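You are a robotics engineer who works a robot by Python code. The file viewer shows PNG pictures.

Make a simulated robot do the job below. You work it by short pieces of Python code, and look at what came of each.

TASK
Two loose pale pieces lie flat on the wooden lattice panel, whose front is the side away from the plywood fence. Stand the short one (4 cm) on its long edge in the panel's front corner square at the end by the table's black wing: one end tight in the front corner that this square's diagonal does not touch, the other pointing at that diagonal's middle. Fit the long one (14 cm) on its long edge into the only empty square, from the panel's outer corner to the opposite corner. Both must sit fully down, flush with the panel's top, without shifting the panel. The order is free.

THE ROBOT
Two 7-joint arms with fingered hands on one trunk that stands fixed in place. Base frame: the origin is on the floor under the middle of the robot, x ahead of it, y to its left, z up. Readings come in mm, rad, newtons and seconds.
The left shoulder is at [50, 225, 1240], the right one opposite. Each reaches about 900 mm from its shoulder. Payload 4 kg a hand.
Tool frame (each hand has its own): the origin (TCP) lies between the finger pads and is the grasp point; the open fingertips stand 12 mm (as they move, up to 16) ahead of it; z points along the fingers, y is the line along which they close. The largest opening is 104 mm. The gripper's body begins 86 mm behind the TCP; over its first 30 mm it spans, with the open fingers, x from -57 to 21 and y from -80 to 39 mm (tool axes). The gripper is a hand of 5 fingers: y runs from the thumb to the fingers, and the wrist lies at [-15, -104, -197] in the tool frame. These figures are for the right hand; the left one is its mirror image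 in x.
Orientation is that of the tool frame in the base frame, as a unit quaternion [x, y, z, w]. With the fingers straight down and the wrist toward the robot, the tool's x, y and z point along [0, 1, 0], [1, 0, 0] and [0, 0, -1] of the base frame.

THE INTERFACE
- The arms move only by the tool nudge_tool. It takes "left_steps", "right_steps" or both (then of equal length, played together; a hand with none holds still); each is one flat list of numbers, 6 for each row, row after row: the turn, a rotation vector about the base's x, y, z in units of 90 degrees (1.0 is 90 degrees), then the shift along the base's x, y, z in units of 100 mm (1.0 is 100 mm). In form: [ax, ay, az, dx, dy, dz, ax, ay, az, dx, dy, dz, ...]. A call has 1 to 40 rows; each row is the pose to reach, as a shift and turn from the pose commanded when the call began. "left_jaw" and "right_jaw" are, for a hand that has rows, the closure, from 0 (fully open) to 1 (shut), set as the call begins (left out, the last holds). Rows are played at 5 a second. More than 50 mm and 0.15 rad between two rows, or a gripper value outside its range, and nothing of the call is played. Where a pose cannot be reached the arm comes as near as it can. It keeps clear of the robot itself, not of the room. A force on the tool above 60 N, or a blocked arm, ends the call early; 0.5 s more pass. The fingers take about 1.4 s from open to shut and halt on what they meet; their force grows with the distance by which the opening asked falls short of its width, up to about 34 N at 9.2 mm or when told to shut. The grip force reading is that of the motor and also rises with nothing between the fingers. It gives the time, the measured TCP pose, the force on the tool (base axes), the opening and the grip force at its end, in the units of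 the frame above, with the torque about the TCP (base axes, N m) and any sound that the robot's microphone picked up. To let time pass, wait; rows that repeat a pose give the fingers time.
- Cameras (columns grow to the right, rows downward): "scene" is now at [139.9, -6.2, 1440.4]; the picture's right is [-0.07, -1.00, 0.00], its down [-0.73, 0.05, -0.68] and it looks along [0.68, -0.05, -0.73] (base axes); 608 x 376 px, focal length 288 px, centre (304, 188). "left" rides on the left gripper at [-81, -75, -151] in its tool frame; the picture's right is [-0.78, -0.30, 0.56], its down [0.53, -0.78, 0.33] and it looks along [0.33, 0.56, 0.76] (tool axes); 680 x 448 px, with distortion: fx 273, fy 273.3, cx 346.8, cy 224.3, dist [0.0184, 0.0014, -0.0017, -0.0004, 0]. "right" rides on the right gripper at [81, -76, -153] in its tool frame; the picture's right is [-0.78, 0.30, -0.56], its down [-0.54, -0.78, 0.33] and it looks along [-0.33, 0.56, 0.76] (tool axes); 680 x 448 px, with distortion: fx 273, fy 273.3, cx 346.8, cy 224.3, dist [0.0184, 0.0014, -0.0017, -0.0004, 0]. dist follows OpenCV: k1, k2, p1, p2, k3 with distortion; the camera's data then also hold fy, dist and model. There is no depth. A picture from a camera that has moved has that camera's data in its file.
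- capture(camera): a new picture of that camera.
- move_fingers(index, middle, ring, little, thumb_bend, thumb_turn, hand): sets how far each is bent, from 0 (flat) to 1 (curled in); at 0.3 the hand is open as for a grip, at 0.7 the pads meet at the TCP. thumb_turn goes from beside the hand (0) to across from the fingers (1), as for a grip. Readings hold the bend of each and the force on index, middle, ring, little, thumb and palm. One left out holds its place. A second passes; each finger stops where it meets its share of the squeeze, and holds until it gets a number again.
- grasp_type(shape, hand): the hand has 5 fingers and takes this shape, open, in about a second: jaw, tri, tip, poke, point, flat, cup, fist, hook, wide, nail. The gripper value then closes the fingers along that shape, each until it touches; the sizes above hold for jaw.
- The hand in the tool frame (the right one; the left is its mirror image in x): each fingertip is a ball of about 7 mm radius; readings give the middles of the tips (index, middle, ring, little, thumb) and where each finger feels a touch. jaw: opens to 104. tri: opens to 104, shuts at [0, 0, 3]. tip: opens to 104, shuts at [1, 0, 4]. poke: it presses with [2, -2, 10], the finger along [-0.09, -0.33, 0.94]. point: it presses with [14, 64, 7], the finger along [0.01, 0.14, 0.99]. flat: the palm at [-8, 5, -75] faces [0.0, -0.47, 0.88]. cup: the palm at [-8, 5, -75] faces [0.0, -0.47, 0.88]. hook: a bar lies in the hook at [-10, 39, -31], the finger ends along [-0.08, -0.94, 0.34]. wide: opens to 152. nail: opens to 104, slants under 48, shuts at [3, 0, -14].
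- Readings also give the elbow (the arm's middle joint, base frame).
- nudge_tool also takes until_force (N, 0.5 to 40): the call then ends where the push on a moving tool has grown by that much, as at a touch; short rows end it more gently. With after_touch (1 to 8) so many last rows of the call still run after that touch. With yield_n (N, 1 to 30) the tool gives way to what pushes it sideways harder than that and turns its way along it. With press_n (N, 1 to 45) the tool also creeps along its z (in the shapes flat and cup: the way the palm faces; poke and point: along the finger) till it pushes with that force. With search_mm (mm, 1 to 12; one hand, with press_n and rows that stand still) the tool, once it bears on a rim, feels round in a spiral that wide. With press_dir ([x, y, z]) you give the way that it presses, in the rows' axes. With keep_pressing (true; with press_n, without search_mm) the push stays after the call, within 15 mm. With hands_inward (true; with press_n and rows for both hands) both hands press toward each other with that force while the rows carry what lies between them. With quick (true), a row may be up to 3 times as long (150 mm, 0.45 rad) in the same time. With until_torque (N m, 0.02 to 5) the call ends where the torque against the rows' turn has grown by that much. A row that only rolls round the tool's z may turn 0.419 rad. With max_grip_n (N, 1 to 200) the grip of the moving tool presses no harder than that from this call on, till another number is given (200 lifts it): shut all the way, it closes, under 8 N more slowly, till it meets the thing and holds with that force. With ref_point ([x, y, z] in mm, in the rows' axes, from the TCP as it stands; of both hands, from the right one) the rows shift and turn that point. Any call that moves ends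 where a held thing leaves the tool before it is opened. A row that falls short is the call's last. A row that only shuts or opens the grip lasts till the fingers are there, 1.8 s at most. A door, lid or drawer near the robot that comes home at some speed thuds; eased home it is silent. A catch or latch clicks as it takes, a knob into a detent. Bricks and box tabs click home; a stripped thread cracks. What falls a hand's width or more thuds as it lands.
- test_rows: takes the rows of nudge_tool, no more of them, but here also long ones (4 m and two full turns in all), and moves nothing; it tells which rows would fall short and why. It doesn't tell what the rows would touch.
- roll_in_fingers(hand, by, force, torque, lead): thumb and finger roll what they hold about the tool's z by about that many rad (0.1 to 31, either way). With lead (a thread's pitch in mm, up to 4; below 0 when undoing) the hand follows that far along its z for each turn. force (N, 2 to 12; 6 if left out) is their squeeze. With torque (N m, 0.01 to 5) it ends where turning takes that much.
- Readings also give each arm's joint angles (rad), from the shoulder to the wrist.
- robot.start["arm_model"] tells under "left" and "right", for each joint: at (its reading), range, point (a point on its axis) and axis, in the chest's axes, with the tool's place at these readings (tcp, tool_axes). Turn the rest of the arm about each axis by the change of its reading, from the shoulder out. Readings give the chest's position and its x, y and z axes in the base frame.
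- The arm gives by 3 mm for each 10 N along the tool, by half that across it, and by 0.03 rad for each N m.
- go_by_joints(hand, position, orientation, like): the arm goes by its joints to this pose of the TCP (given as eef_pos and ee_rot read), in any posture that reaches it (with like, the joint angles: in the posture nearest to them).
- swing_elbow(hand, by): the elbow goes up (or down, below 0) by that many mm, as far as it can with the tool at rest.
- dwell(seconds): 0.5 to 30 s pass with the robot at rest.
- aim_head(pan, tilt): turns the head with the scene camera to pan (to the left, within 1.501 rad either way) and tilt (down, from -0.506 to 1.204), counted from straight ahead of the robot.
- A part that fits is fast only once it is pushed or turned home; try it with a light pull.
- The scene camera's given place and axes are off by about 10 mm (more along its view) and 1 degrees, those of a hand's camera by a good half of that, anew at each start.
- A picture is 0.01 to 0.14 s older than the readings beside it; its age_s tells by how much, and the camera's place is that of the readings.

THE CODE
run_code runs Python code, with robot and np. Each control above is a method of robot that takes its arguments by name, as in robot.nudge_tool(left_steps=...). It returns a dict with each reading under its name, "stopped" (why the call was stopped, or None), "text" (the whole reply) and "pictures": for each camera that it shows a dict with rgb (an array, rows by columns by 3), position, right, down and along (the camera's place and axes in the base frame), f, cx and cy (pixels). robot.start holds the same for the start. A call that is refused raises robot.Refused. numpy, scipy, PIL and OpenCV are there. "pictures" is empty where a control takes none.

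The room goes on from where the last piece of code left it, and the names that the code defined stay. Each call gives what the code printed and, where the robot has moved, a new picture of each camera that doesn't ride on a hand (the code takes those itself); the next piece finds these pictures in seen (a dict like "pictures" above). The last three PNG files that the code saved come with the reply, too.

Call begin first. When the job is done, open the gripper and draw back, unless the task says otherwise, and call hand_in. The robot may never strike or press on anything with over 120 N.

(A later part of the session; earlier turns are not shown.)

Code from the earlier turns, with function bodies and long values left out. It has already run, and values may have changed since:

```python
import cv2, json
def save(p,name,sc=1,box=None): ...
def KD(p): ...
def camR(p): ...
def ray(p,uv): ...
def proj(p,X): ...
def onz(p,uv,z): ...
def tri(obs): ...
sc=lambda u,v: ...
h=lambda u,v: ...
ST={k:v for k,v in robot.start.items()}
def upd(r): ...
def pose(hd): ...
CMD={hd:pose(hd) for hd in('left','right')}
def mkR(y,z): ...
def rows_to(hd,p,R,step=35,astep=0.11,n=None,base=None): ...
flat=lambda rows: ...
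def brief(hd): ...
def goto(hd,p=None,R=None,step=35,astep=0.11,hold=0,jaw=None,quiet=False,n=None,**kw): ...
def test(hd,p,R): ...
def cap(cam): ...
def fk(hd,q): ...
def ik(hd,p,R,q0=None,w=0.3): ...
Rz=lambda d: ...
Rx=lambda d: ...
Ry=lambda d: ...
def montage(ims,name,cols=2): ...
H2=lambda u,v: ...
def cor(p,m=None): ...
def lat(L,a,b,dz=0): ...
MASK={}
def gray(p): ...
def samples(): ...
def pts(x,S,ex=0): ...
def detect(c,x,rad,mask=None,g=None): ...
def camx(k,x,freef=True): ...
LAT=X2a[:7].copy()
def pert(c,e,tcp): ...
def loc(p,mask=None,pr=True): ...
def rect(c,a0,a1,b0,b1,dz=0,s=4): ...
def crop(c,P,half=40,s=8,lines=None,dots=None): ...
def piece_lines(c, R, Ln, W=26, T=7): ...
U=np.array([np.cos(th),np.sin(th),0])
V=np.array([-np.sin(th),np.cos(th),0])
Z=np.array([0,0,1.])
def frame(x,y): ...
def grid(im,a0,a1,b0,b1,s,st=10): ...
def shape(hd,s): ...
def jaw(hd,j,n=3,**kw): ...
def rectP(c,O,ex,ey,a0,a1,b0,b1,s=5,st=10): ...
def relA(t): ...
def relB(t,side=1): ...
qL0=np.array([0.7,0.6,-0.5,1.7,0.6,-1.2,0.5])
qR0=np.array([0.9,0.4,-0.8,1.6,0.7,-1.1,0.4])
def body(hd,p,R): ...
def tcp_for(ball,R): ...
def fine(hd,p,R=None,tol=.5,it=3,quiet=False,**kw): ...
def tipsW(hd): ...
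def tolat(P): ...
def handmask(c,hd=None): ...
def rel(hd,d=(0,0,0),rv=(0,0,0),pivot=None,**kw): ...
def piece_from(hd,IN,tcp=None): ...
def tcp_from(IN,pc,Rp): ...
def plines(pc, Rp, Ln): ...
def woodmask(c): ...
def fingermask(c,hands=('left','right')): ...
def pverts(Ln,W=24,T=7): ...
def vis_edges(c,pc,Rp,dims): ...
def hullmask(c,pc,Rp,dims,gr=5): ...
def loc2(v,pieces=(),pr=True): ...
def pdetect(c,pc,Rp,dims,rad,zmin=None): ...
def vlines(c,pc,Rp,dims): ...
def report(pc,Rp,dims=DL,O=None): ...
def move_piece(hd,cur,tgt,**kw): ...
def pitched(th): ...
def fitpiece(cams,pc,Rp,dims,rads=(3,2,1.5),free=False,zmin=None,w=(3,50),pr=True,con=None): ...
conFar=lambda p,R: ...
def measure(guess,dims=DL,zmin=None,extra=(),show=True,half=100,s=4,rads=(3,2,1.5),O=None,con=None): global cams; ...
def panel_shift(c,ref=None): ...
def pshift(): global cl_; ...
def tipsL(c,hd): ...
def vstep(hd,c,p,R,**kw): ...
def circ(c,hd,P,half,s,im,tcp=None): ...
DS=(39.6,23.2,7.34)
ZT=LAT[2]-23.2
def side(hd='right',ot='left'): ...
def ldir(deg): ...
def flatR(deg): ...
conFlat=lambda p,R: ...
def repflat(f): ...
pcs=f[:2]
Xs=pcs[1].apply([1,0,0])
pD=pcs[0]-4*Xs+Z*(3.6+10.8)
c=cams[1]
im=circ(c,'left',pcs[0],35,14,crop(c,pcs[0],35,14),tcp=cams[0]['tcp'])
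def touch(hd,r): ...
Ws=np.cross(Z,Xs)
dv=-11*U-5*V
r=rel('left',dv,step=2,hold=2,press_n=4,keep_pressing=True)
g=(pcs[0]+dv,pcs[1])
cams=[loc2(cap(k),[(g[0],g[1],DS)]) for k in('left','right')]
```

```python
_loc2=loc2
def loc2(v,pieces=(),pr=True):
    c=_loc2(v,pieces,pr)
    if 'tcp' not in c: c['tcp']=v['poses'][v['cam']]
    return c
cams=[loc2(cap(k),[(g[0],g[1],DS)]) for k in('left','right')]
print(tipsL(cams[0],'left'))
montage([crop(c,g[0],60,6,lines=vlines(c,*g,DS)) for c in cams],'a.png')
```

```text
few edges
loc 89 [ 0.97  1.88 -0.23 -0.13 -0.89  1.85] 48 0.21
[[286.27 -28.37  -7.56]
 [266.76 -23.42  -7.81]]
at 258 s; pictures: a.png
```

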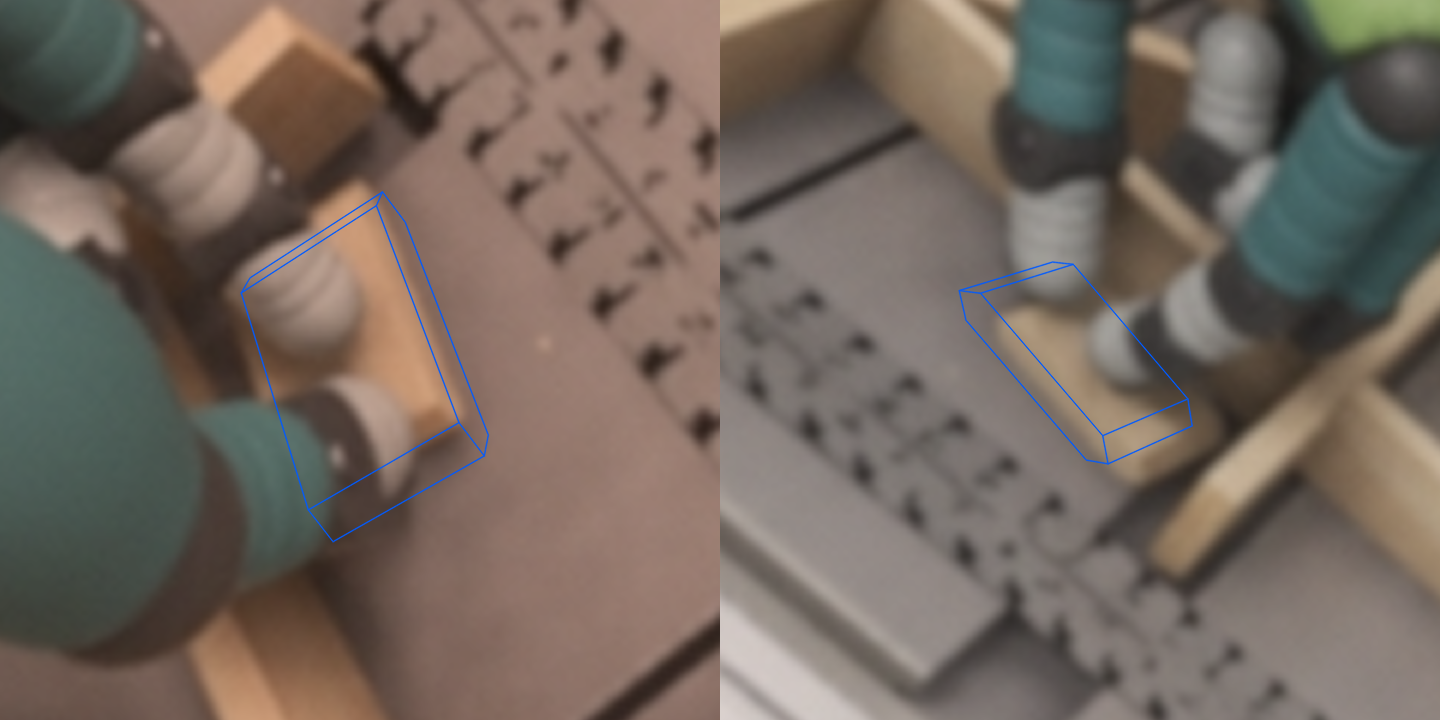

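```python
def findflat(cams,g,span=(8,8,20),st=(2,2,5)):
    """coarse search by wood colour overlap, then edge fit"""
    best=[]
    for c in cams:
        if 'pm' not in c: c['pm']=woodmask(c)&fingermask(c).astype(bool)&MASK[c['cam']].astype(bool)
        f=cv2.GaussianBlur(c['rgb'].astype(np.float32),(0,0),1.0)
        c['gx']=cv2.Sobel(f,cv2.CV_32F,1,0);c['gy']=cv2.Sobel(f,cv2.CV_32F,0,1)
    Vl=pverts(*DS)
    for dy in np.arange(-span[2],span[2]+.1,st[2]):
        R=Rz(dy)*g[1]; ed=[np.array([e for e,_,_ in vis_edges(c,g[0],R,DS)]) for c in cams]
        for da in np.arange(-span[0],span[0]+.1,st[0]):
            for db in np.arange(-span[1],span[1]+.1,st[1]):
                p=g[0]+da*U+db*V;P=p+R.apply(Vl);sc_=0
                for c,e in zip(cams,ed):
                    q=proj(c,P);A=q[e[:,0]];B=q[e[:,1]];t=B-A;L=np.linalg.norm(t,axis=1);n=np.c_[-t[:,1],t[:,0]]/L[:,None]
                    S=A[:,None]+t[:,None]*np.linspace(.1,.9,8)[None,:,None];u=np.clip(S[...,0].round().astype(int),0,679);v=np.clip(S[...,1].round().astype(int),0,447)
                    gr=np.linalg.norm(c['gx'][v,u]*n[:,None,0:1]+c['gy'][v,u]*n[:,None,1:2],axis=2)*c['pm'][v,u]
                    sc_+=(np.minimum(gr,120).mean(1)*L).sum()
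                best.append((sc_,p,R))
    b_=max(best,key=lambda t:t[0])
    f=fitpiece(cams,b_[1],b_[2],DS,con=conFlat,rads=(2,1.5,1.5));repflat(f);return f[:2]
pcs=findflat(cams,(g[0]+5*U,g[1]),st=(1.5,1.5,4))
montage([crop(c,pcs[0],60,6,lines=vlines(c,*pcs,DS)) for c in cams],'a.png')
print(ST['left_fingertips'])
```

```text
fit [ 0.35  0.74  0.05 -2.06  1.69 21.12] [13, 9] 0.03
piece [284.36 -24.3  -19.57] yaw -10.4 n [-0.  0.  1.]
[[-1.4, 8.6, 3.6], [9.1, -4.5, -48.2], [25.0, -7.1, -55.1], [35.5, -7.5, -60.8], [-0.5, -11.5, 3.3]]
at 258 s; pictures: a.png
```

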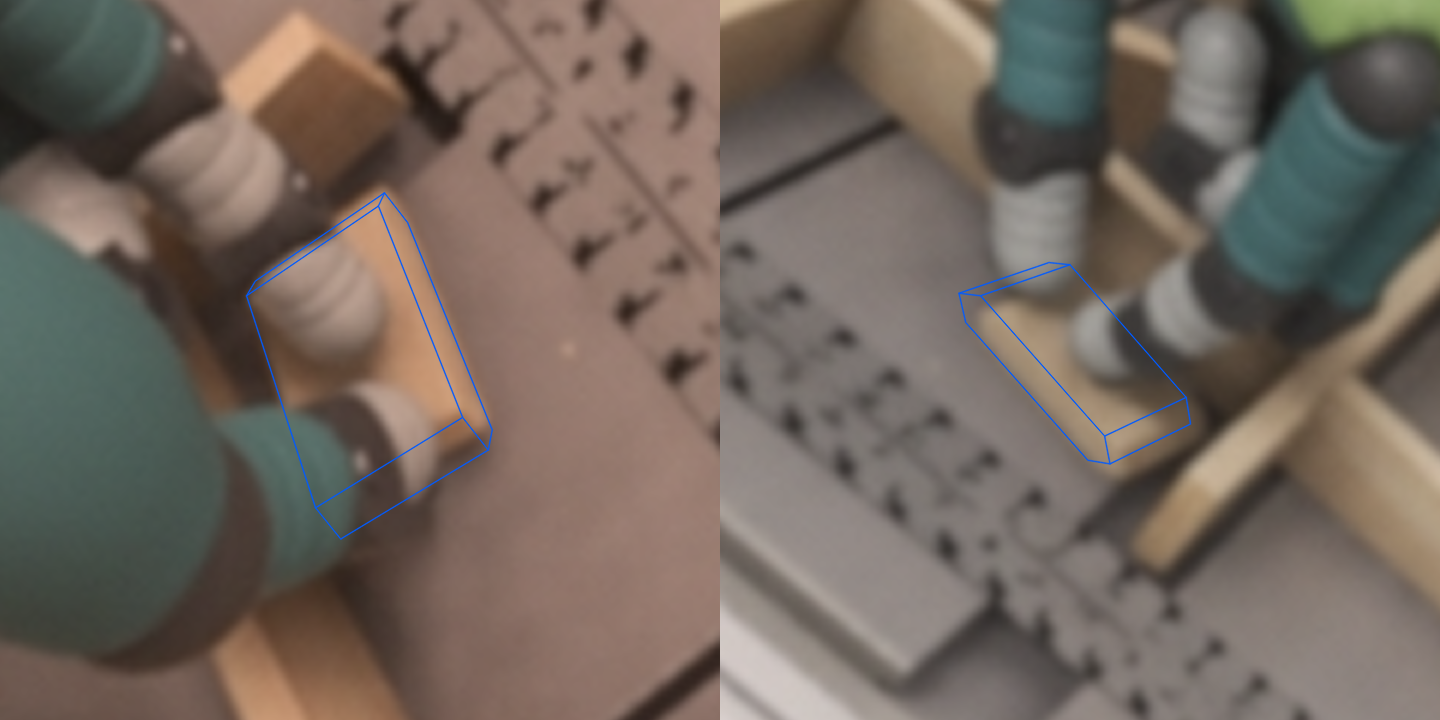

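```python
CMD['left']=pose('left')
rel('left',[0,0,5],rv=Ws*3.5,n=3)
def nailW(hd,loc_=(-4.2,11.6,12)): p,R=pose(hd); return p+R.apply(loc_)
n0=tolat(nailW('left'))[0];print(n0)
rel('left',(292-n0[0])*U+(-19.5-n0[1])*V,step=5,hold=1)
print(tolat(nailW('left')),tolat(tipsW('left'))[[0,4]])
r=rel('left',-6*Z,step=.8,hold=1,until_force=2)
r=rel('left',hold=3,press_n=2.5,keep_pressing=True);touch('left',r)
dv=-12*U-15*V
r=rel('left',dv,step=5,hold=1,press_n=2.5);touch('left',r)
rel('left',[0,0,40],step=10,hold=1)
g=(lat(LAT,281,-32,-19.6),flatR(-10))
cams=[loc2(cap(k),[(g[0],g[1],DS)]) for k in('left','right')]
bx=(200,345,-80,20)
montage([grid(rect(c,*bx,-16,5),*bx,5) for c in cams],'a.png')
```

```text
left t 258.7 p [694.5  12.6 882.6] err [-0.7  0.1 -1.1] aerr [-0.11  0.25 -0.1 ] F [-0.5, 0.0, -0.3] open 5.6 ff [0.0, 0.0, 0.1, 0.0, 0.1, 0.0] stop None
[287.55 -32.1  -12.67]
left t 259.6 p [707.3  18.  880.2] err [ 0.   -0.17 -3.5 ] aerr [-0.14  0.36 -0.21] F [1.2, -0.7, 0.2] open 6.2 ff [0.1, 0.1, 0.0, 0.0, 0.2, 0.1] stop None
[[292.66 -19.23 -15.07]] [[292.3  -16.05  -6.84]
 [271.14 -10.88  -5.59]]
left t 261.2 p [707.3  17.3 879.3] err [ 0.   -0.87  1.6 ] aerr [-0.11  0.25 -0.1 ] F [-0.3, 0.0, 1.0] open 4.1 ff [1.7, 0.0, 0.0, 0.0, 0.3, 0.0] stop stopped in row 6 (left hand): the force on the tool changed by as much as was asked; the commanded pose now lies on the row's line, as far along as the tool got
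left t 262.6 p [707.1  17.5 879.6] err [-0.2  0.2  0.3] aerr [-0.11 -0.03  0.11] F [-0.6, 0.3, 3.5] open 4.0 ff [3.7, 0.0, 0.0, 0.0, 0.2, 0.0] stop None
[[-4.3, 11.7, 12.9], None, None, None, None] [-0.54, -0.31, 2.56]
left t 264.1 p [687.6  16.1 879.9] err [-0.39  0.58  0.3 ] aerr [0. 0. 0.] F [0.2, 1.3, 2.4] open 5.8 ff [2.9, 0.0, 0.0, 0.0, 0.1, 0.1] stop None
[[-4.2, 12.3, 13.2], None, None, None, None] None
left t 265.3 p [685.3  15.8 918.8] err [-2.3 -0.3 -1.1] aerr [ 0.22  0.07 -0.11] F [0.6, 0.2, 0.1] open 5.3 ff [0.1, 0.1, 0.1, 0.0, 0.1, 0.0] stop None
loc 90 [-0.29 -0.55  0.18 -0.82  0.38  0.92] 30 0.1
loc 91 [ 0.86  1.38  0.01  0.05 -0.47  2.2 ] 47 0.14
at 265 s; pictures: scene, a.png
```

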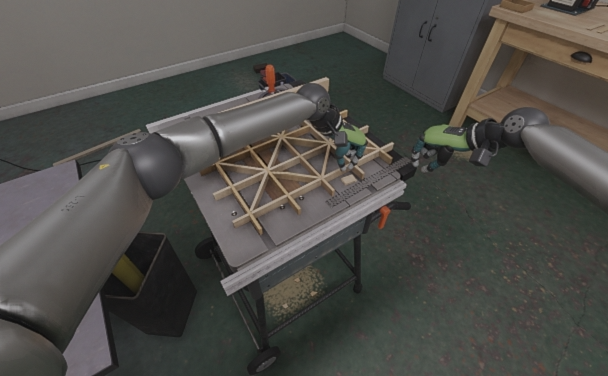

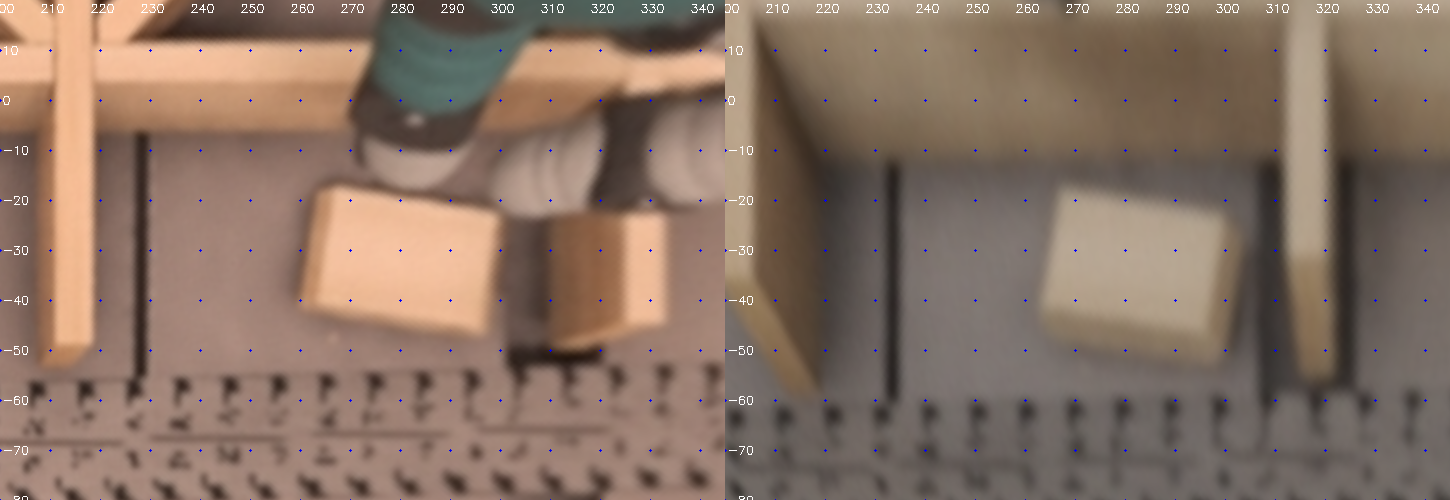

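```python
def stroke(start,dv,N=2.5):
    CMD['left']=pose('left')
    n0=tolat(nailW('left',(-4.2,11.8,12.6)))[0]
    rel('left',(start[0]-n0[0])*U+(start[1]-n0[1])*V+(-10-n0[2])*Z,step=8,hold=1)
    print(tolat(nailW('left',(-4.2,11.8,12.6))))
    r=rel('left',-9*Z,step=.9,hold=1,until_force=2)
    r=rel('left',hold=3,press_n=N,keep_pressing=True);touch('left',r)
    r=rel('left',dv[0]*U+dv[1]*V,step=5,hold=1,press_n=N);touch('left',r)
    rel('left',[0,0,45],step=10,hold=1)
stroke((292,-28),(-22,-8))
g=(lat(LAT,271,-35,-19.6),flatR(-9))
cams=[loc2(cap(k),[(g[0],g[1],DS)]) for k in('left','right')]
montage([grid(rect(c,*bx,-16,5),*bx,5) for c in cams],'a.png')
```

```text
left t 266.7 p [702.5  11.9 885.9] err [ 2.05 -0.54 -0.  ] aerr [-0.03  0.11  0.  ] F [0.3, 0.0, 0.2] open 5.3 ff [0.1, 0.0, 0.0, 0.0, 0.0, 0.0] stop None
[[293.81 -26.94 -10.  ]]
left t 269.3 p [703.1  12.7 879.3] err [2.65 0.26 2.4 ] aerr [0. 0. 0.] F [-0.2, 0.4, 1.2] open 6.1 ff [0.9, 0.1, 0.0, 0.0, 0.0, 0.0] stop stopped in row 10 (left hand): the force on the tool changed by as much as was asked; the commanded pose now lies on the row's line, as far along as the tool got
left t 270.2 p [703.1  12.4 880.4] err [ 0.  -0.3  1.1] aerr [-0.08 -0.14  0.11] F [0.0, -0.3, 2.4] open 4.5 ff [2.2, 0.1, 0.1, 0.0, 0.0, 0.0] stop None
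[[-5.0, 13.3, 12.7], None, None, None, None] [-0.14, -0.13, 2.27]
left t 271.7 p [681.   23.1 880.3] err [-0.96  0.64 -0.1 ] aerr [-0.11 -0.03  0.  ] F [0.9, 0.0, 2.5] open 5.0 ff [2.6, 0.0, 0.1, 0.0, 0.1, 0.0] stop None
[[-3.8, 11.6, 12.6], None, None, None, None] None
left t 273.3 p [682.8  23.8 923.5] err [ 1.8  0.7 -1.8] aerr [ 0.22  0.07 -0.11] F [-0.2, -0.7, 0.3] open 5.7 ff [0.0, 0.0, 0.1, 0.0, 0.0, 0.0] stop None
loc 92 [ 0.58 -0.16  0.32 -0.08  0.39 -0.06] 35 0.11
loc 93 [ 0.71  1.84 -0.18 -0.04 -0.71  1.42] 57 0.16
at 273 s; pictures: scene, a.png
```

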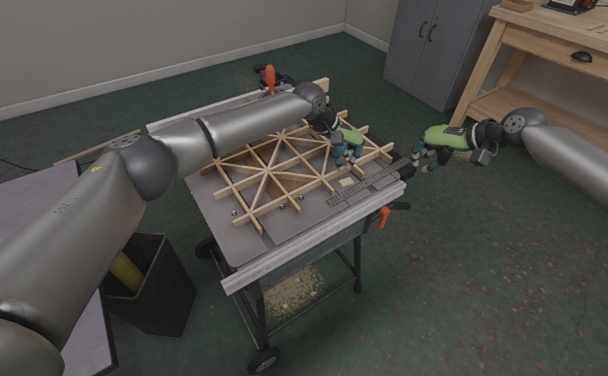

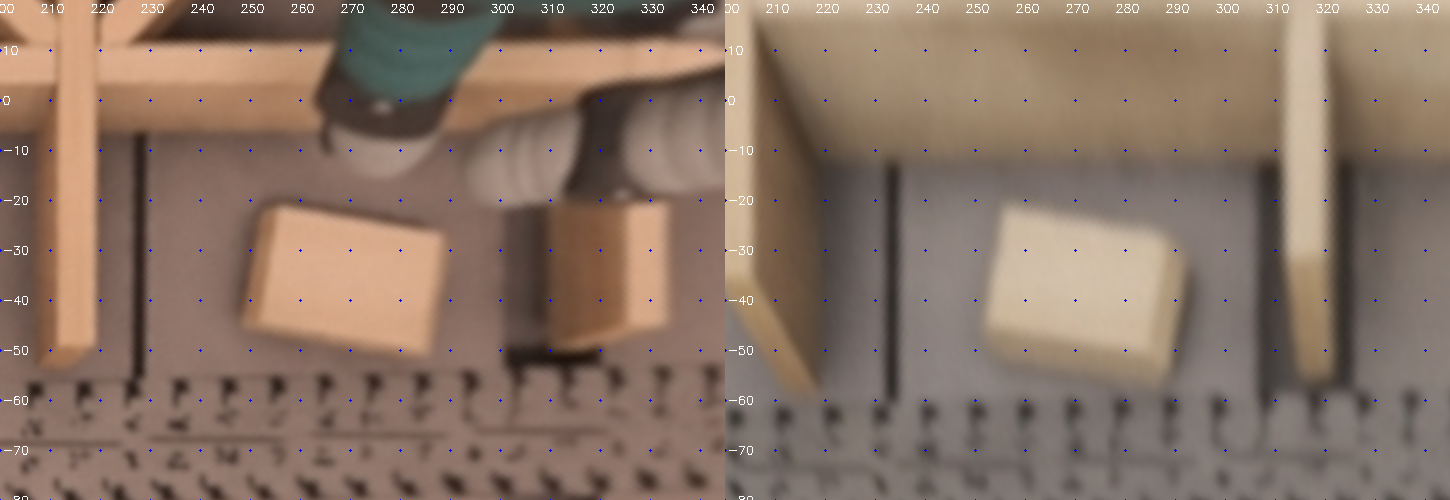

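```python
# lattice strips as boxes (centre a,b, angle, half length), top at 0
BOX=[(212,106*j,0,262) for j in range(4)]+[(106*i,159,90,211) for i in range(5) if i!=3]+[(318,160.5,90,209)]
for i in range(4):
    for j in range(3): BOX.append((106*i+53,106*j+53,45 if (i+j)%2==0 else -45,70))
BOX=np.array(BOX,float)
def dist_lat(P):
    q=tolat(P);a_=np.radians(BOX[:,2]);dx=q[:,None,0]-BOX[:,0];dy=q[:,None,1]-BOX[:,1]
    l=np.abs(dx*np.cos(a_)+dy*np.sin(a_))-BOX[:,3];w=np.abs(-dx*np.sin(a_)+dy*np.cos(a_))-3.6;h=q[:,2:3]+0*l
    D=np.stack([l,w,h],-1);return (np.linalg.norm(np.maximum(D,0),axis=-1)+np.minimum(D.max(-1),0)).min(1)
def handpts(hd,sh,hy):
    if sh=='tip':
        ch=[[(0,hy,4,6.8),(0,hy+9.7,-9.7,7),(0,hy+18,-33.5,8)],[(0,-hy,3,7.6),(0,-hy-8.3,-17.3,8.5),(0,-hy-17,-51,10.5)]]
        nails=[(sx*4.3,hy+2.3,12.3,.5) for sx in(-1,1)]+[(sx*5.3,-hy-1.5,12,.5) for sx in(-1,1)]
    else:
        ch=[[(2,hy,-14.5,6.8),(2,hy+17.5,-18.5,7),(3,hy+31.5,-40,8)],[(1.5,-hy,-15,7.7),(1.5,-hy-22,-20,8),(1,-hy-23,-56,10.5)]];nails=[]
    ch+=[[(-10,3,-31,7),(-10,33,-31,8)],[(-26,3,-34,7),(-27,31,-34,8)],[(-39,0,-42,7),(-42,27,-42,7)]]
    P=[np.linspace(a_,b_,7) for c in ch for a_,b_ in zip(c[:-1],c[1:])]+([np.array(nails)] if nails else [])
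    P=np.concatenate(P)
    if hd=='left':P[:,0]*=-1
    return P
def clear(hd,sh,hy,p,R):
    P=handpts(hd,sh,hy); d=dist_lat(p+R.apply(P[:,:3]))-P[:,3]; k=d.argmin(); return round(d[k],1),P[k,:3].round()
pcs=findflat(cams,(lat(LAT,270.5,-35.4,-19.6),flatR(-10)),span=(1,1,2),st=(1,1,2))
print('end pinch')
for yaw,a_,b_,hy in[(-10,270.5,-35.4,27),(-10,270.5,-35.4,23),(-25,268,-34,23),(-40,266,-32.5,23),(-40,266,-32.5,26),(-50,266,-32,23),(-50,266,-32,26),(-60,266,-32,26)]:
    print(yaw,hy,clear('left','tip',hy,lat(LAT,a_,b_,-23.2+14.5),mkR(ldir(yaw),-Z)))
print('nail')
out=[]
for hd in('left','right'):
  for ang in range(-180,180,10):
    best=None
    for a_ in range(250,284,2):
        for off in(-10,-5,0,5,10):
            Xd=ldir(ang+90); ext=16.5*abs(Xd@V)+11.6*abs(ldir(ang)@V); b_=-52.5+ext
            p=lat(LAT,a_,b_,-23.2-6.7)+off*Xd
            nb=min(tolat(p+sg*25*ldir(ang))[0,1] for sg in(-1,1))
            cl=clear(hd,'nail',22.5,p,mkR(ldir(ang),-Z))
            if best is None or cl[0]>best[0][0]:best=(cl,a_,round(b_,1),off,round(nb,1))
    if best[0][0]>0.5:print(hd,ang,best,np.round(ik(hd,lat(LAT,best[1],best[2],-30),mkR(ldir(ang),-Z),qL0 if hd=='left' else qR0)[1:],2))
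```

```text
fit [-0.42  0.51 -0.1   1.25 -1.06 -0.39] [33, 31] 0.1
piece [269.84 -35.34 -19.7 ] yaw -10.0 n [-0. -0.  1.]
end pinch
-10 27 (np.float64(0.8), array([ -0.,  37., -10.]))
-10 23 (np.float64(4.3), array([ -0.,  34., -14.]))
-25 23 (np.float64(9.1), array([ -0.,  34., -14.]))
-40 23 (np.float64(2.5), array([ -0., -29., -11.]))
-40 26 (np.float64(0.6), array([ -0., -32., -11.]))
-50 23 (np.float64(-1.4), array([ -0., -29., -11.]))
-50 26 (np.float64(-3.6), array([ -0., -32., -11.]))
-60 26 (np.float64(-6.1), array([ -0., -32., -11.]))
nail
left -150 ((np.float64(4.2), array([ -2.,  47., -29.])), 258, np.float64(-32.4), 10, np.float64(-53.6)) [74.05  0.02]
left -30 ((np.float64(1.5), array([ 27.,  31., -34.])), 268, np.float64(-32.4), -5, np.float64(-49.2)) [0.  0.4]
left -20 ((np.float64(0.6), array([ -2.,  47., -29.])), 270, np.float64(-33.0), -5, np.float64(-46.3)) [0.   0.45]
left 150 ((np.float64(3.2), array([ -3.,  49., -33.])), 274, np.float64(-32.4), 10, np.float64(-53.6)) [44.76  0.02]
right -150 ((np.float64(1.5), array([-27.,  31., -34.])), 262, np.float64(-32.4), 5, np.float64(-49.2)) [73.96  0.08]
right -30 ((np.float64(5.2), array([  1., -45., -32.])), 274, np.float64(-32.4), -10, np.float64(-53.6)) [19.    0.02]
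right -20 ((np.float64(0.6), array([  2.,  47., -29.])), 270, np.float64(-33.0), -10, np.float64(-51.0)) [6.2  0.02]
right 30 ((np.float64(3.2), array([  3.,  49., -33.])), 256, np.float64(-32.4), -10, np.float64(-53.6)) [0.   0.37]
at 273 s; pictures: none, as the robot has not moved
```

```python
ZTIP=873.1  # TCP height at which the nails of the tip pinch touch the table
RD=mkR(ldir(-10),-Z); pD=pcs[0]-1.8*ldir(-10); pD[2]=ZTIP+2
jaw('left',.625,3); print(ST['left_fingertips'])
c=loc2(cap('left'),[(pcs[0],pcs[1],DS)])
vstep('left',c,pD+[0,0,24],RD,step=8,hold=2)
c=loc2(cap('left'),[(pcs[0],pcs[1],DS)]);print(tipsL(c,'left'),c['tcp'][0]-pD)
vstep('left',c,pD+[0,0,7],RD,step=3,hold=2,until_force=2)
cams=[loc2(cap(k),[(pcs[0],pcs[1],DS)]) for k in('left','right')];c=cams[0];print(tipsL(c,'left'),c['tcp'][0]-pD)
montage([crop(c,pcs[0],70,5) for c in cams],'a.png')
```

```text
[[-0.3, 27.0, 3.9], [8.6, -4.3, -48.0], [25.0, -7.1, -55.1], [35.5, -7.5, -60.8], [0.4, -28.9, 3.4]]
loc 94 [ 0.49 -0.24  0.54 -0.17  0.54 -0.31] 32 0.12
left t 276.0 p [681.2  12.3 899.2] err [ 0.45 -0.67  0.64] aerr [-0.19  0.21 -0.03] F [-0.1, 0.4, 0.8] open 38.0 ff [0.0, 0.0, 0.0, 0.0, 0.0, 0.0] stop None
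loc 95 [ 0.33  1.36  0.02 -0.02  0.39 -0.24] 20 0.1
[[294.14 -39.19  12.44]
 [239.22 -28.76  12.91]] [ 0.29  0.92 24.12]
left t 277.8 p [680.   11.5 881.3] err [-0.91  0.12 -0.78] aerr [ 0.18 -0.16 -0.14] F [0.0, 0.7, -0.2] open 38.0 ff [0.0, 0.0, 0.0, 0.0, 0.0, 0.1] stop None
loc 96 [ 0.12 -0.16  1.58  0.1  -0.13  0.03] 16 0.11
loc 97 [ 0.54  1.82 -0.21 -0.1  -0.74  1.  ] 53 0.19
[[294.81 -41.83  -3.93]
 [239.9  -31.32  -3.39]] [-1.12 -1.4   7.78]
at 278 s; pictures: scene, a.png
```

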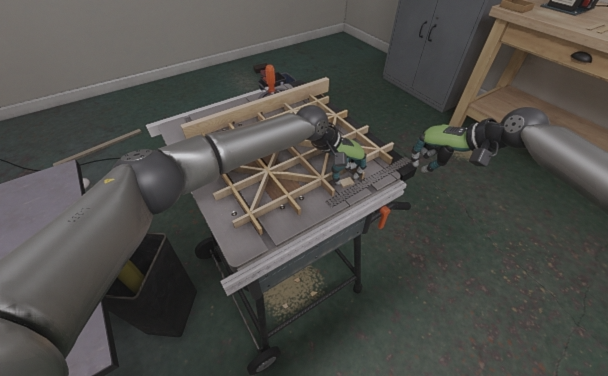

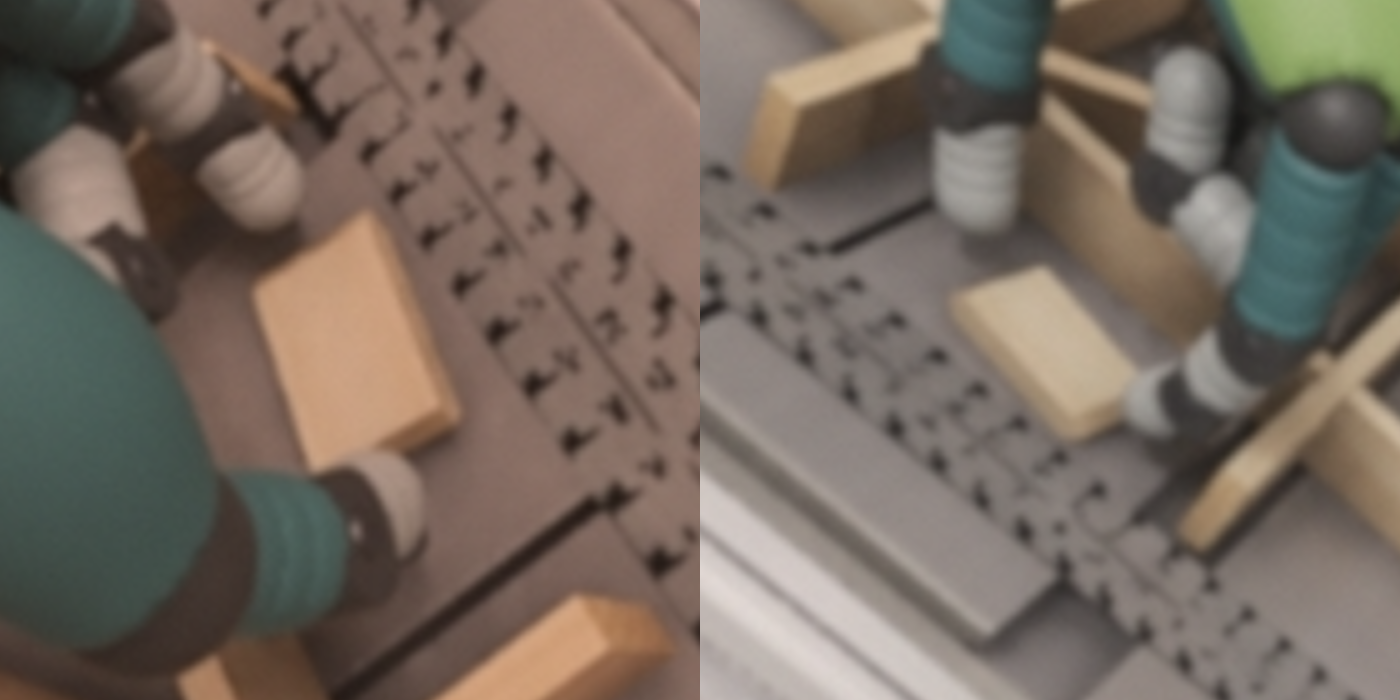

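```python
CMD['left']=pose('left')
rel('left',1.3*V+0.4*U-6.9*Z,step=1.5,hold=2,until_force=2)
r=jaw('left',1.0,5,max_grip_n=3);brief('left');touch('left',r);print(tolat(tipsW('left'))[[0,4]])
ok=min(ST['left_finger forces'][0],ST['left_finger forces'][4])>1
if ok:
    r=rel('left',-5*U+2.8*V,rv=[0,0,-28],n=8,hold=1,until_force=4);touch('left',r)
cams=[loc2(cap(k),[(pcs[0],pcs[1],DS)]) for k in('left','right')]
montage([crop(c,pcs[0],70,5) for c in cams],'a.png')
montage([grid(rect(c,*bx,-16,5),*bx,5) for c in cams],'b.png')
```

```text
left t 279.4 p [680.3  10.6 875.9] err [-0.91 -1.53  1.5 ] aerr [0. 0. 0.] F [0.5, 0.8, -0.8] open 38.0 ff [0.0, 0.1, 0.0, 0.1, 0.0, 0.0] stop None
left t 281.2 p [680.5   9.9 876.4] err [-0.71 -2.23  2.  ] aerr [0.11 0.03 0.11] F [0.6, -0.3, 3.0] open 20.5 ff [1.3, 0.1, 0.0, 0.1, 2.1, 0.0] stop None
[[-1.0, 16.7, 11.2], None, None, None, [2.0, -17.8, 10.6]] [0.16, -0.12, 1.37]
[[283.37 -40.98 -10.24]
 [252.25 -34.37  -9.55]]
left t 283.2 p [680.2  16.8 876.4] err [ 0.51 -0.85  2.  ] aerr [-0.29  0.    0.44] F [0.6, 0.7, 4.4] open 20.5 ff [2.6, 0.0, 0.1, 0.0, 3.3, 0.0] stop None
[[-0.6, 16.1, 11.9], None, None, None, [2.5, -18.7, 11.0]] None
loc 98 [ 0.62 -0.5  -0.12 -0.16  2.06 -0.12] 23 0.08
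loc 99 [ 0.78  1.57 -0.02  0.08 -0.71  1.98] 49 0.2
at 283 s; pictures: scene, a.png, b.png
```

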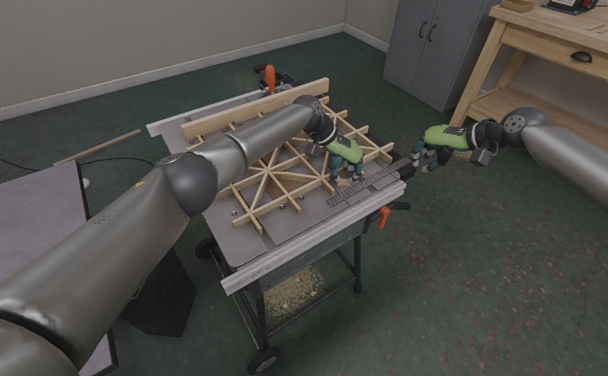

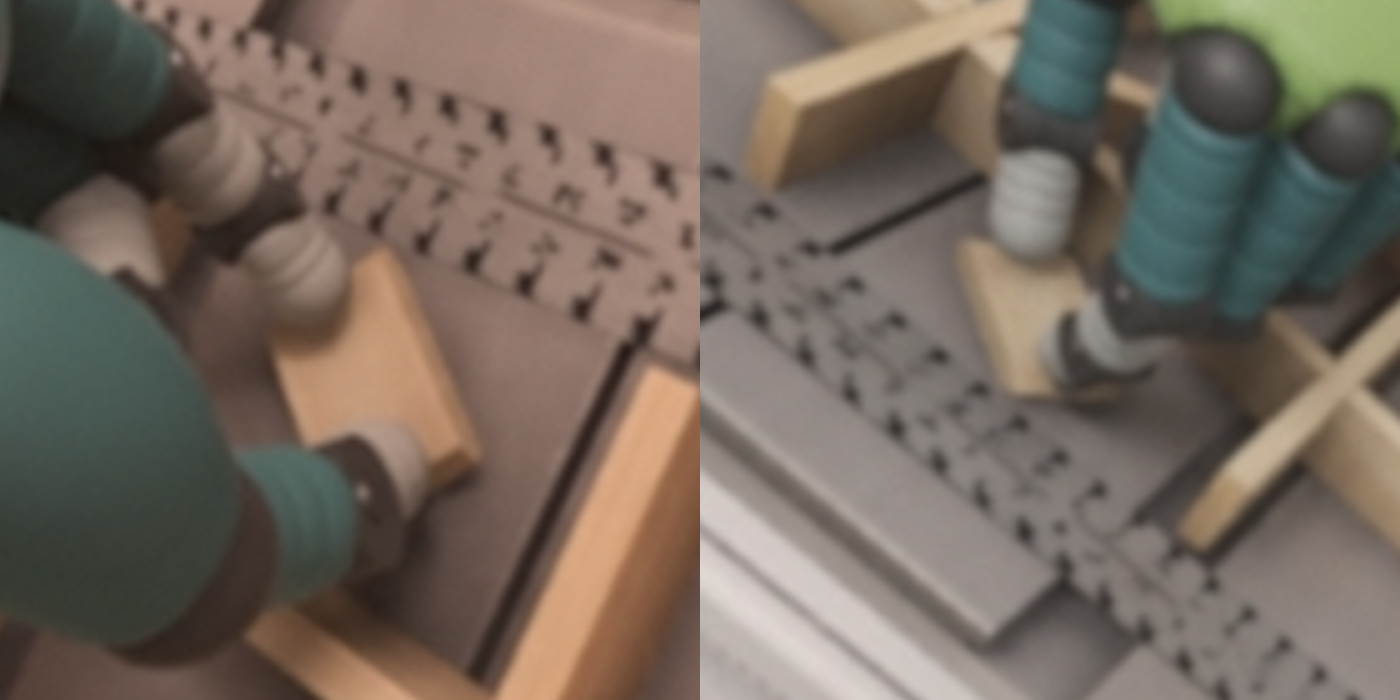

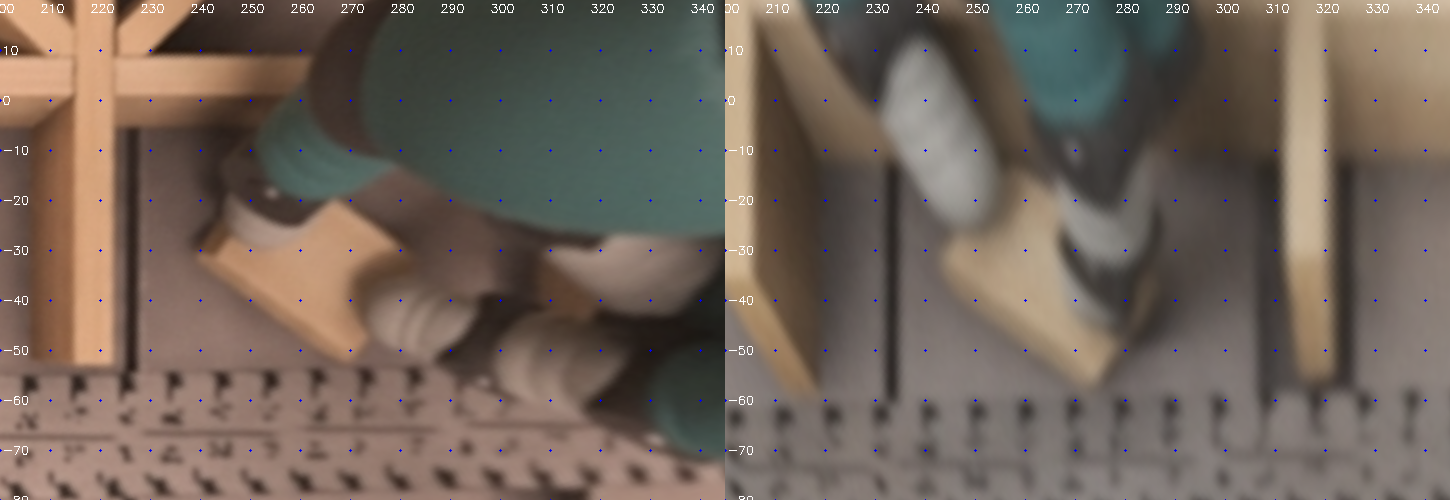

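```python
p_,R_=CMD['left']; p2=p_-4.5*U+2*V; R2=Rz(-25)*R_
print(clear('left','tip',17,p2,R2),test('left',p2,R2)[:40])
if clear('left','tip',17,p2,R2)[0]>2:
    r=rel('left',-4.5*U+2*V,rv=[0,0,-25],n=8,hold=1,until_force=4);touch('left',r)
    jaw('left',.74,2); brief('left')
    rel('left',[0,0,50],step=6,hold=1)
g=(lat(LAT,258.5,-31.5,-19.6),flatR(-60))
cams=[loc2(cap(k),[(g[0],g[1],DS)]) for k in('left','right')]
montage([grid(rect(c,*bx,-16,5),*bx,5) for c in cams],'b.png')
```

```text
(np.float64(-0.9), array([ -0., -23., -11.])) left hand would fall short: row 3, 4 (ro
loc 100 [ 0.62 -0.5  -0.12 -0.12  2.06 -0.03] 23 0.11
loc 101 [ 0.65  1.57 -0.07  0.17 -0.64  1.68] 49 0.21
at 283 s; pictures: scene, b.png
```

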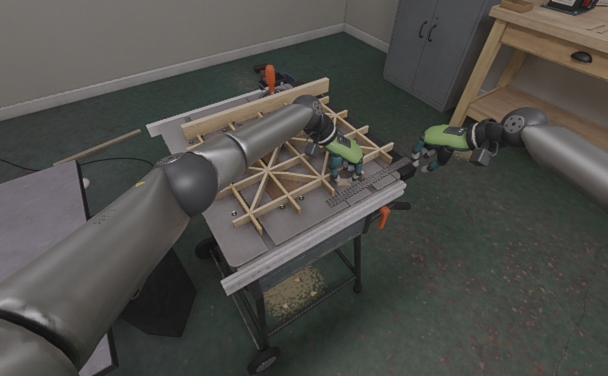

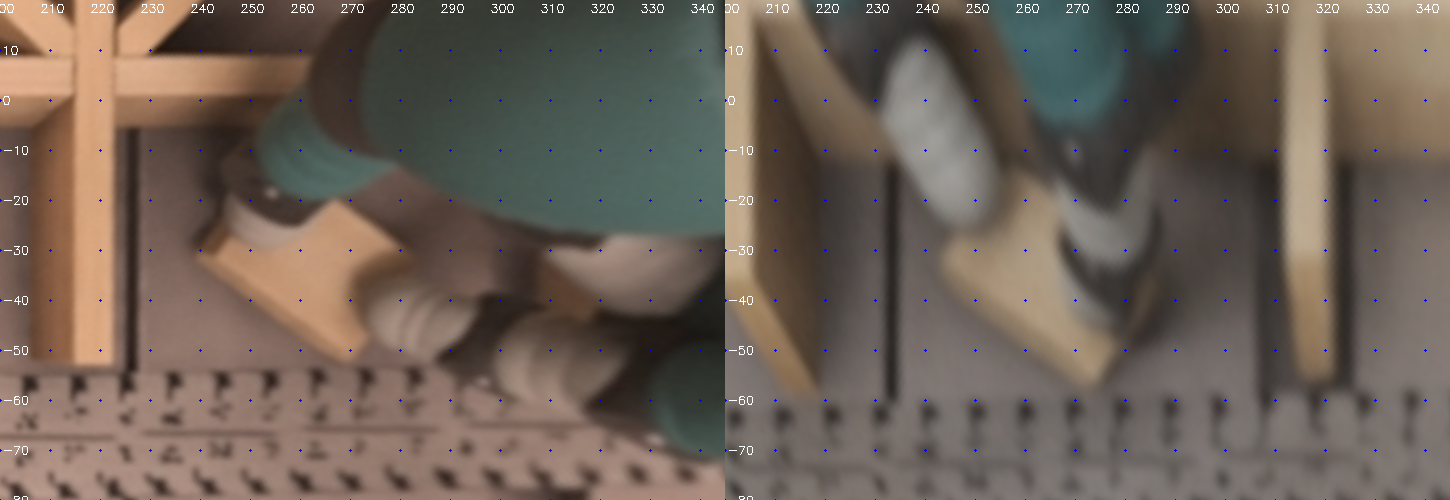

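```python
jaw('left',.73,2); brief('left')
rel('left',[0,0,20],step=5)
rel('left',[-5,0,25],rv=[0,0,83],step=15,hold=2)
g=(lat(LAT,263,-33.5,-19.6),flatR(-37))
cams=[loc2(cap(k),[(g[0],g[1],DS)]) for k in('left','right')]
pcs=findflat(cams,g,span=(3,3,6),st=(1,1,3))
montage([grid(rect(c,*bx,-16,5),*bx,5) for c in cams],'b.png')
montage([crop(c,pcs[0],50,7,lines=vlines(c,*pcs,DS)) for c in cams],'a.png')
for ang in(35,40,45,50):
    for off in(0,4):
        p_=pcs[0]+off*pcs[1].apply([1,0,0]);p_[2]=ZT+14
        print(ang,off,clear('left','tip',22.5,p_,mkR(ldir(ang),-Z)),tolat(p_-25*ldir(ang))[0])
```

```text
left t 284.7 p [680.1  17.  876.2] err [ 0.41 -0.65  1.8 ] aerr [-0.17  0.01  0.44] F [-0.6, -0.5, 0.4] open 32.0 ff [0.0, 0.1, 0.0, 0.0, 0.0, 0.0] stop None
left t 286.0 p [679.   16.7 895.6] err [-0.69 -0.95  1.2 ] aerr [-0.05 -0.1  -0.13] F [-0.5, 0.6, 0.3] open 31.4 ff [0.1, 0.0, 0.0, 0.0, 0.1, 0.0] stop None
left t 289.3 p [673.6  17.7 920.9] err [-1.09  0.05  1.5 ] aerr [-0.09 -0.2   0.23] F [0.5, 0.7, -0.9] open 31.4 ff [0.0, 0.0, 0.0, 0.0, 0.1, 0.1] stop None
loc 102 [0.27 0.07 0.34 0.15 3.39 0.29] 60 0.07
loc 103 [ 0.86  1.74 -0.12 -0.24 -0.8   1.87] 58 0.16
fit [-0.6   0.18  0.07  3.73 -2.16  3.27] [24, 26] 0.11
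piece [263.45 -31.8  -19.53] yaw -36.8 n [-0. -0.  1.]
35 0 (np.float64(2.7), array([ -0.,  32., -10.])) [242.98 -46.14  -9.2 ]
35 4 (np.float64(5.0), array([ -0.,  34., -14.])) [246.18 -48.54  -9.2 ]
40 0 (np.float64(0.5), array([ -0.,  32., -10.])) [244.3  -47.87  -9.2 ]
40 4 (np.float64(2.9), array([ -0.,  34., -14.])) [247.51 -50.27  -9.2 ]
45 0 (np.float64(-1.5), array([ -0.,  32., -10.])) [245.78 -49.48  -9.2 ]
45 4 (np.float64(0.8), array([ -0.,  32., -10.])) [248.98 -51.88  -9.2 ]
50 0 (np.float64(-3.4), array([ -0.,  32., -10.])) [247.38 -50.95  -9.2 ]
50 4 (np.float64(-1.0), array([ -0.,  32., -10.])) [250.59 -53.35  -9.2 ]
at 289 s; pictures: scene, b.png, a.png
```

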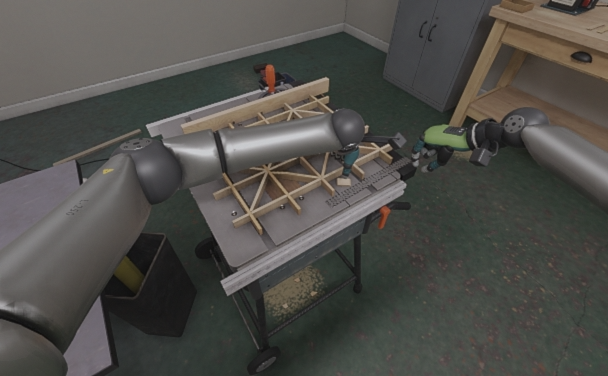

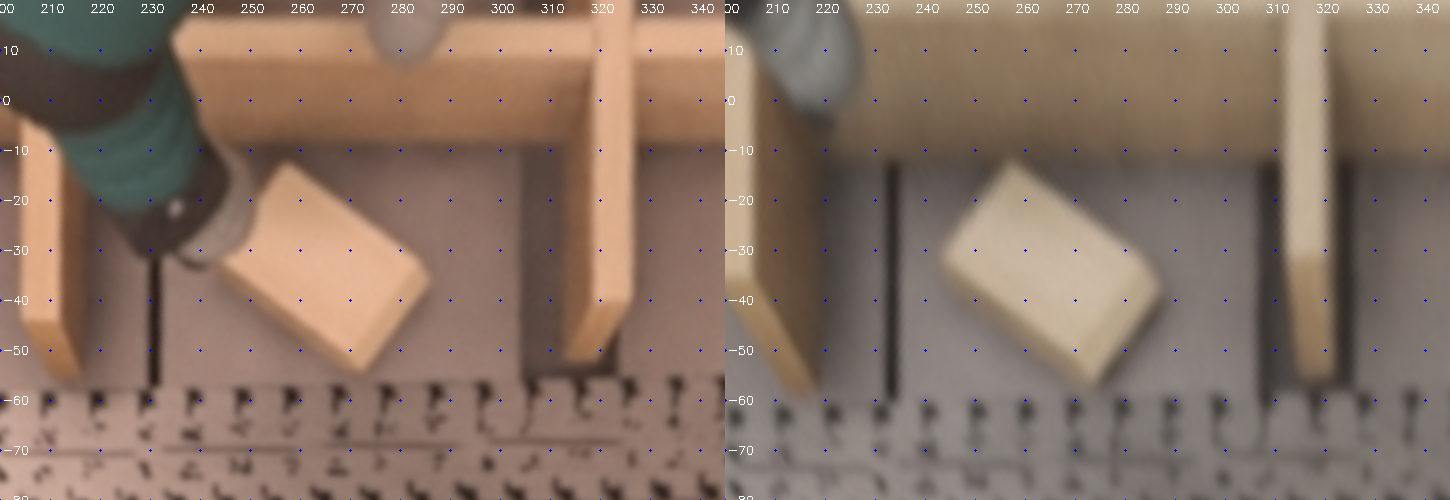

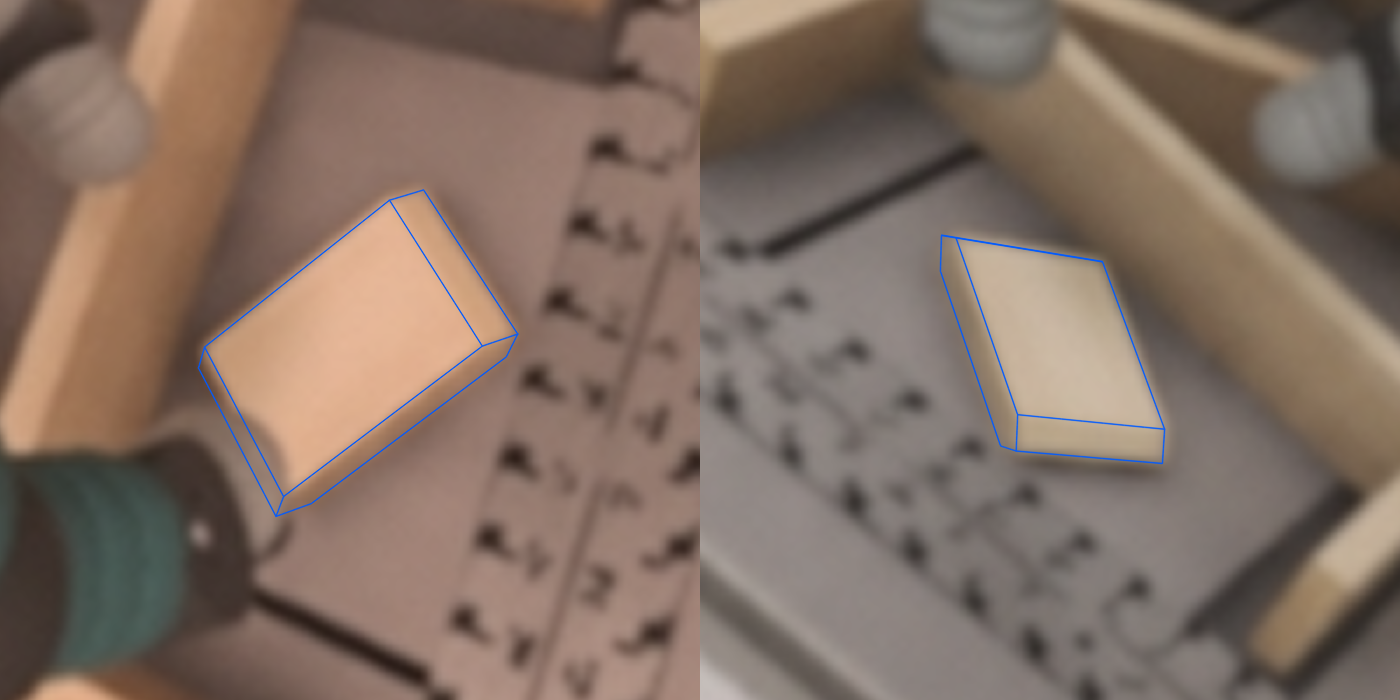

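```python
RD=mkR(ldir(38),-Z); pD=pcs[0]+4*pcs[1].apply([1,0,0]); pD[2]=ZTIP+0.8
jaw('left',.70,2); print(ST['left_fingertips'])
vstep('left',cams[0],pD+[0,0,26],RD,step=8,hold=2)
c=loc2(cap('left'),[(pcs[0],pcs[1],DS)]);print(tipsL(c,'left'),c['tcp'][0]-pD)
vstep('left',c,pD+[0,0,7],RD,step=3,hold=2,until_force=2)
c=loc2(cap('left'),[(pcs[0],pcs[1],DS)]);print(tipsL(c,'left'),c['tcp'][0]-pD)
vstep('left',c,pD+[0,0,-1],RD,step=1,hold=2,until_force=2)
cams=[loc2(cap(k),[(pcs[0],pcs[1],DS)]) for k in('left','right')];c=cams[0];print(tipsL(c,'left'),c['tcp'][0]-pD)
montage([crop(c,pcs[0],60,6) for c in cams],'a.png')
```

```text
[[0.5, 22.6, 4.2], [8.6, -4.0, -47.4], [24.7, -7.4, -55.3], [36.5, -8.2, -62.2], [-0.1, -24.4, 3.8]]
left t 291.1 p [679.9  15.4 899.1] err [-0.67  1.25 -0.26] aerr [-0.07 -0.04  0.23] F [-1.7, 0.2, 0.1] open 33.1 ff [0.0, 0.0, 0.1, 0.0, 0.1, 0.0] stop None
loc 104 [-0.42 -0.04  0.42  0.34  3.08 -0.72] 51 0.09
[[282.46 -20.13  12.39]
 [245.8  -49.55  12.86]] [-1.36  1.04 25.62]
left t 293.1 p [682.9  12.  879.6] err [ 1.64 -2.36 -0.88] aerr [0.01 0.01 0.01] F [0.8, 0.1, 0.7] open 33.1 ff [0.0, 0.1, 0.0, 0.0, 0.1, 0.0] stop None
loc 105 [-0.38 -0.88  1.08 -0.07  3.24  1.25] 52 0.13
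[[287.59 -20.9   -6.42]
 [250.99 -50.39  -6.  ]] [ 1.68 -3.2   6.78]
left t 295.5 p [681.   15.2 872.3] err [-0.22 -0.    0.48] aerr [-0.09  0.11  0.13] F [-0.1, 0.1, 0.1] open 33.1 ff [0.0, 0.1, 0.0, 0.0, 0.0, 0.0] stop None
loc 106 [-2.06 -0.68  0.21  0.23  5.16  2.12] 56 0.13
loc 107 [ 0.01  1.19  0.34  0.53 -0.17  1.22] 55 0.19
[[282.63 -21.07 -14.67]
 [246.05 -50.59 -14.1 ]] [-1.9   0.2  -1.39]
at 296 s; pictures: scene, a.png
```

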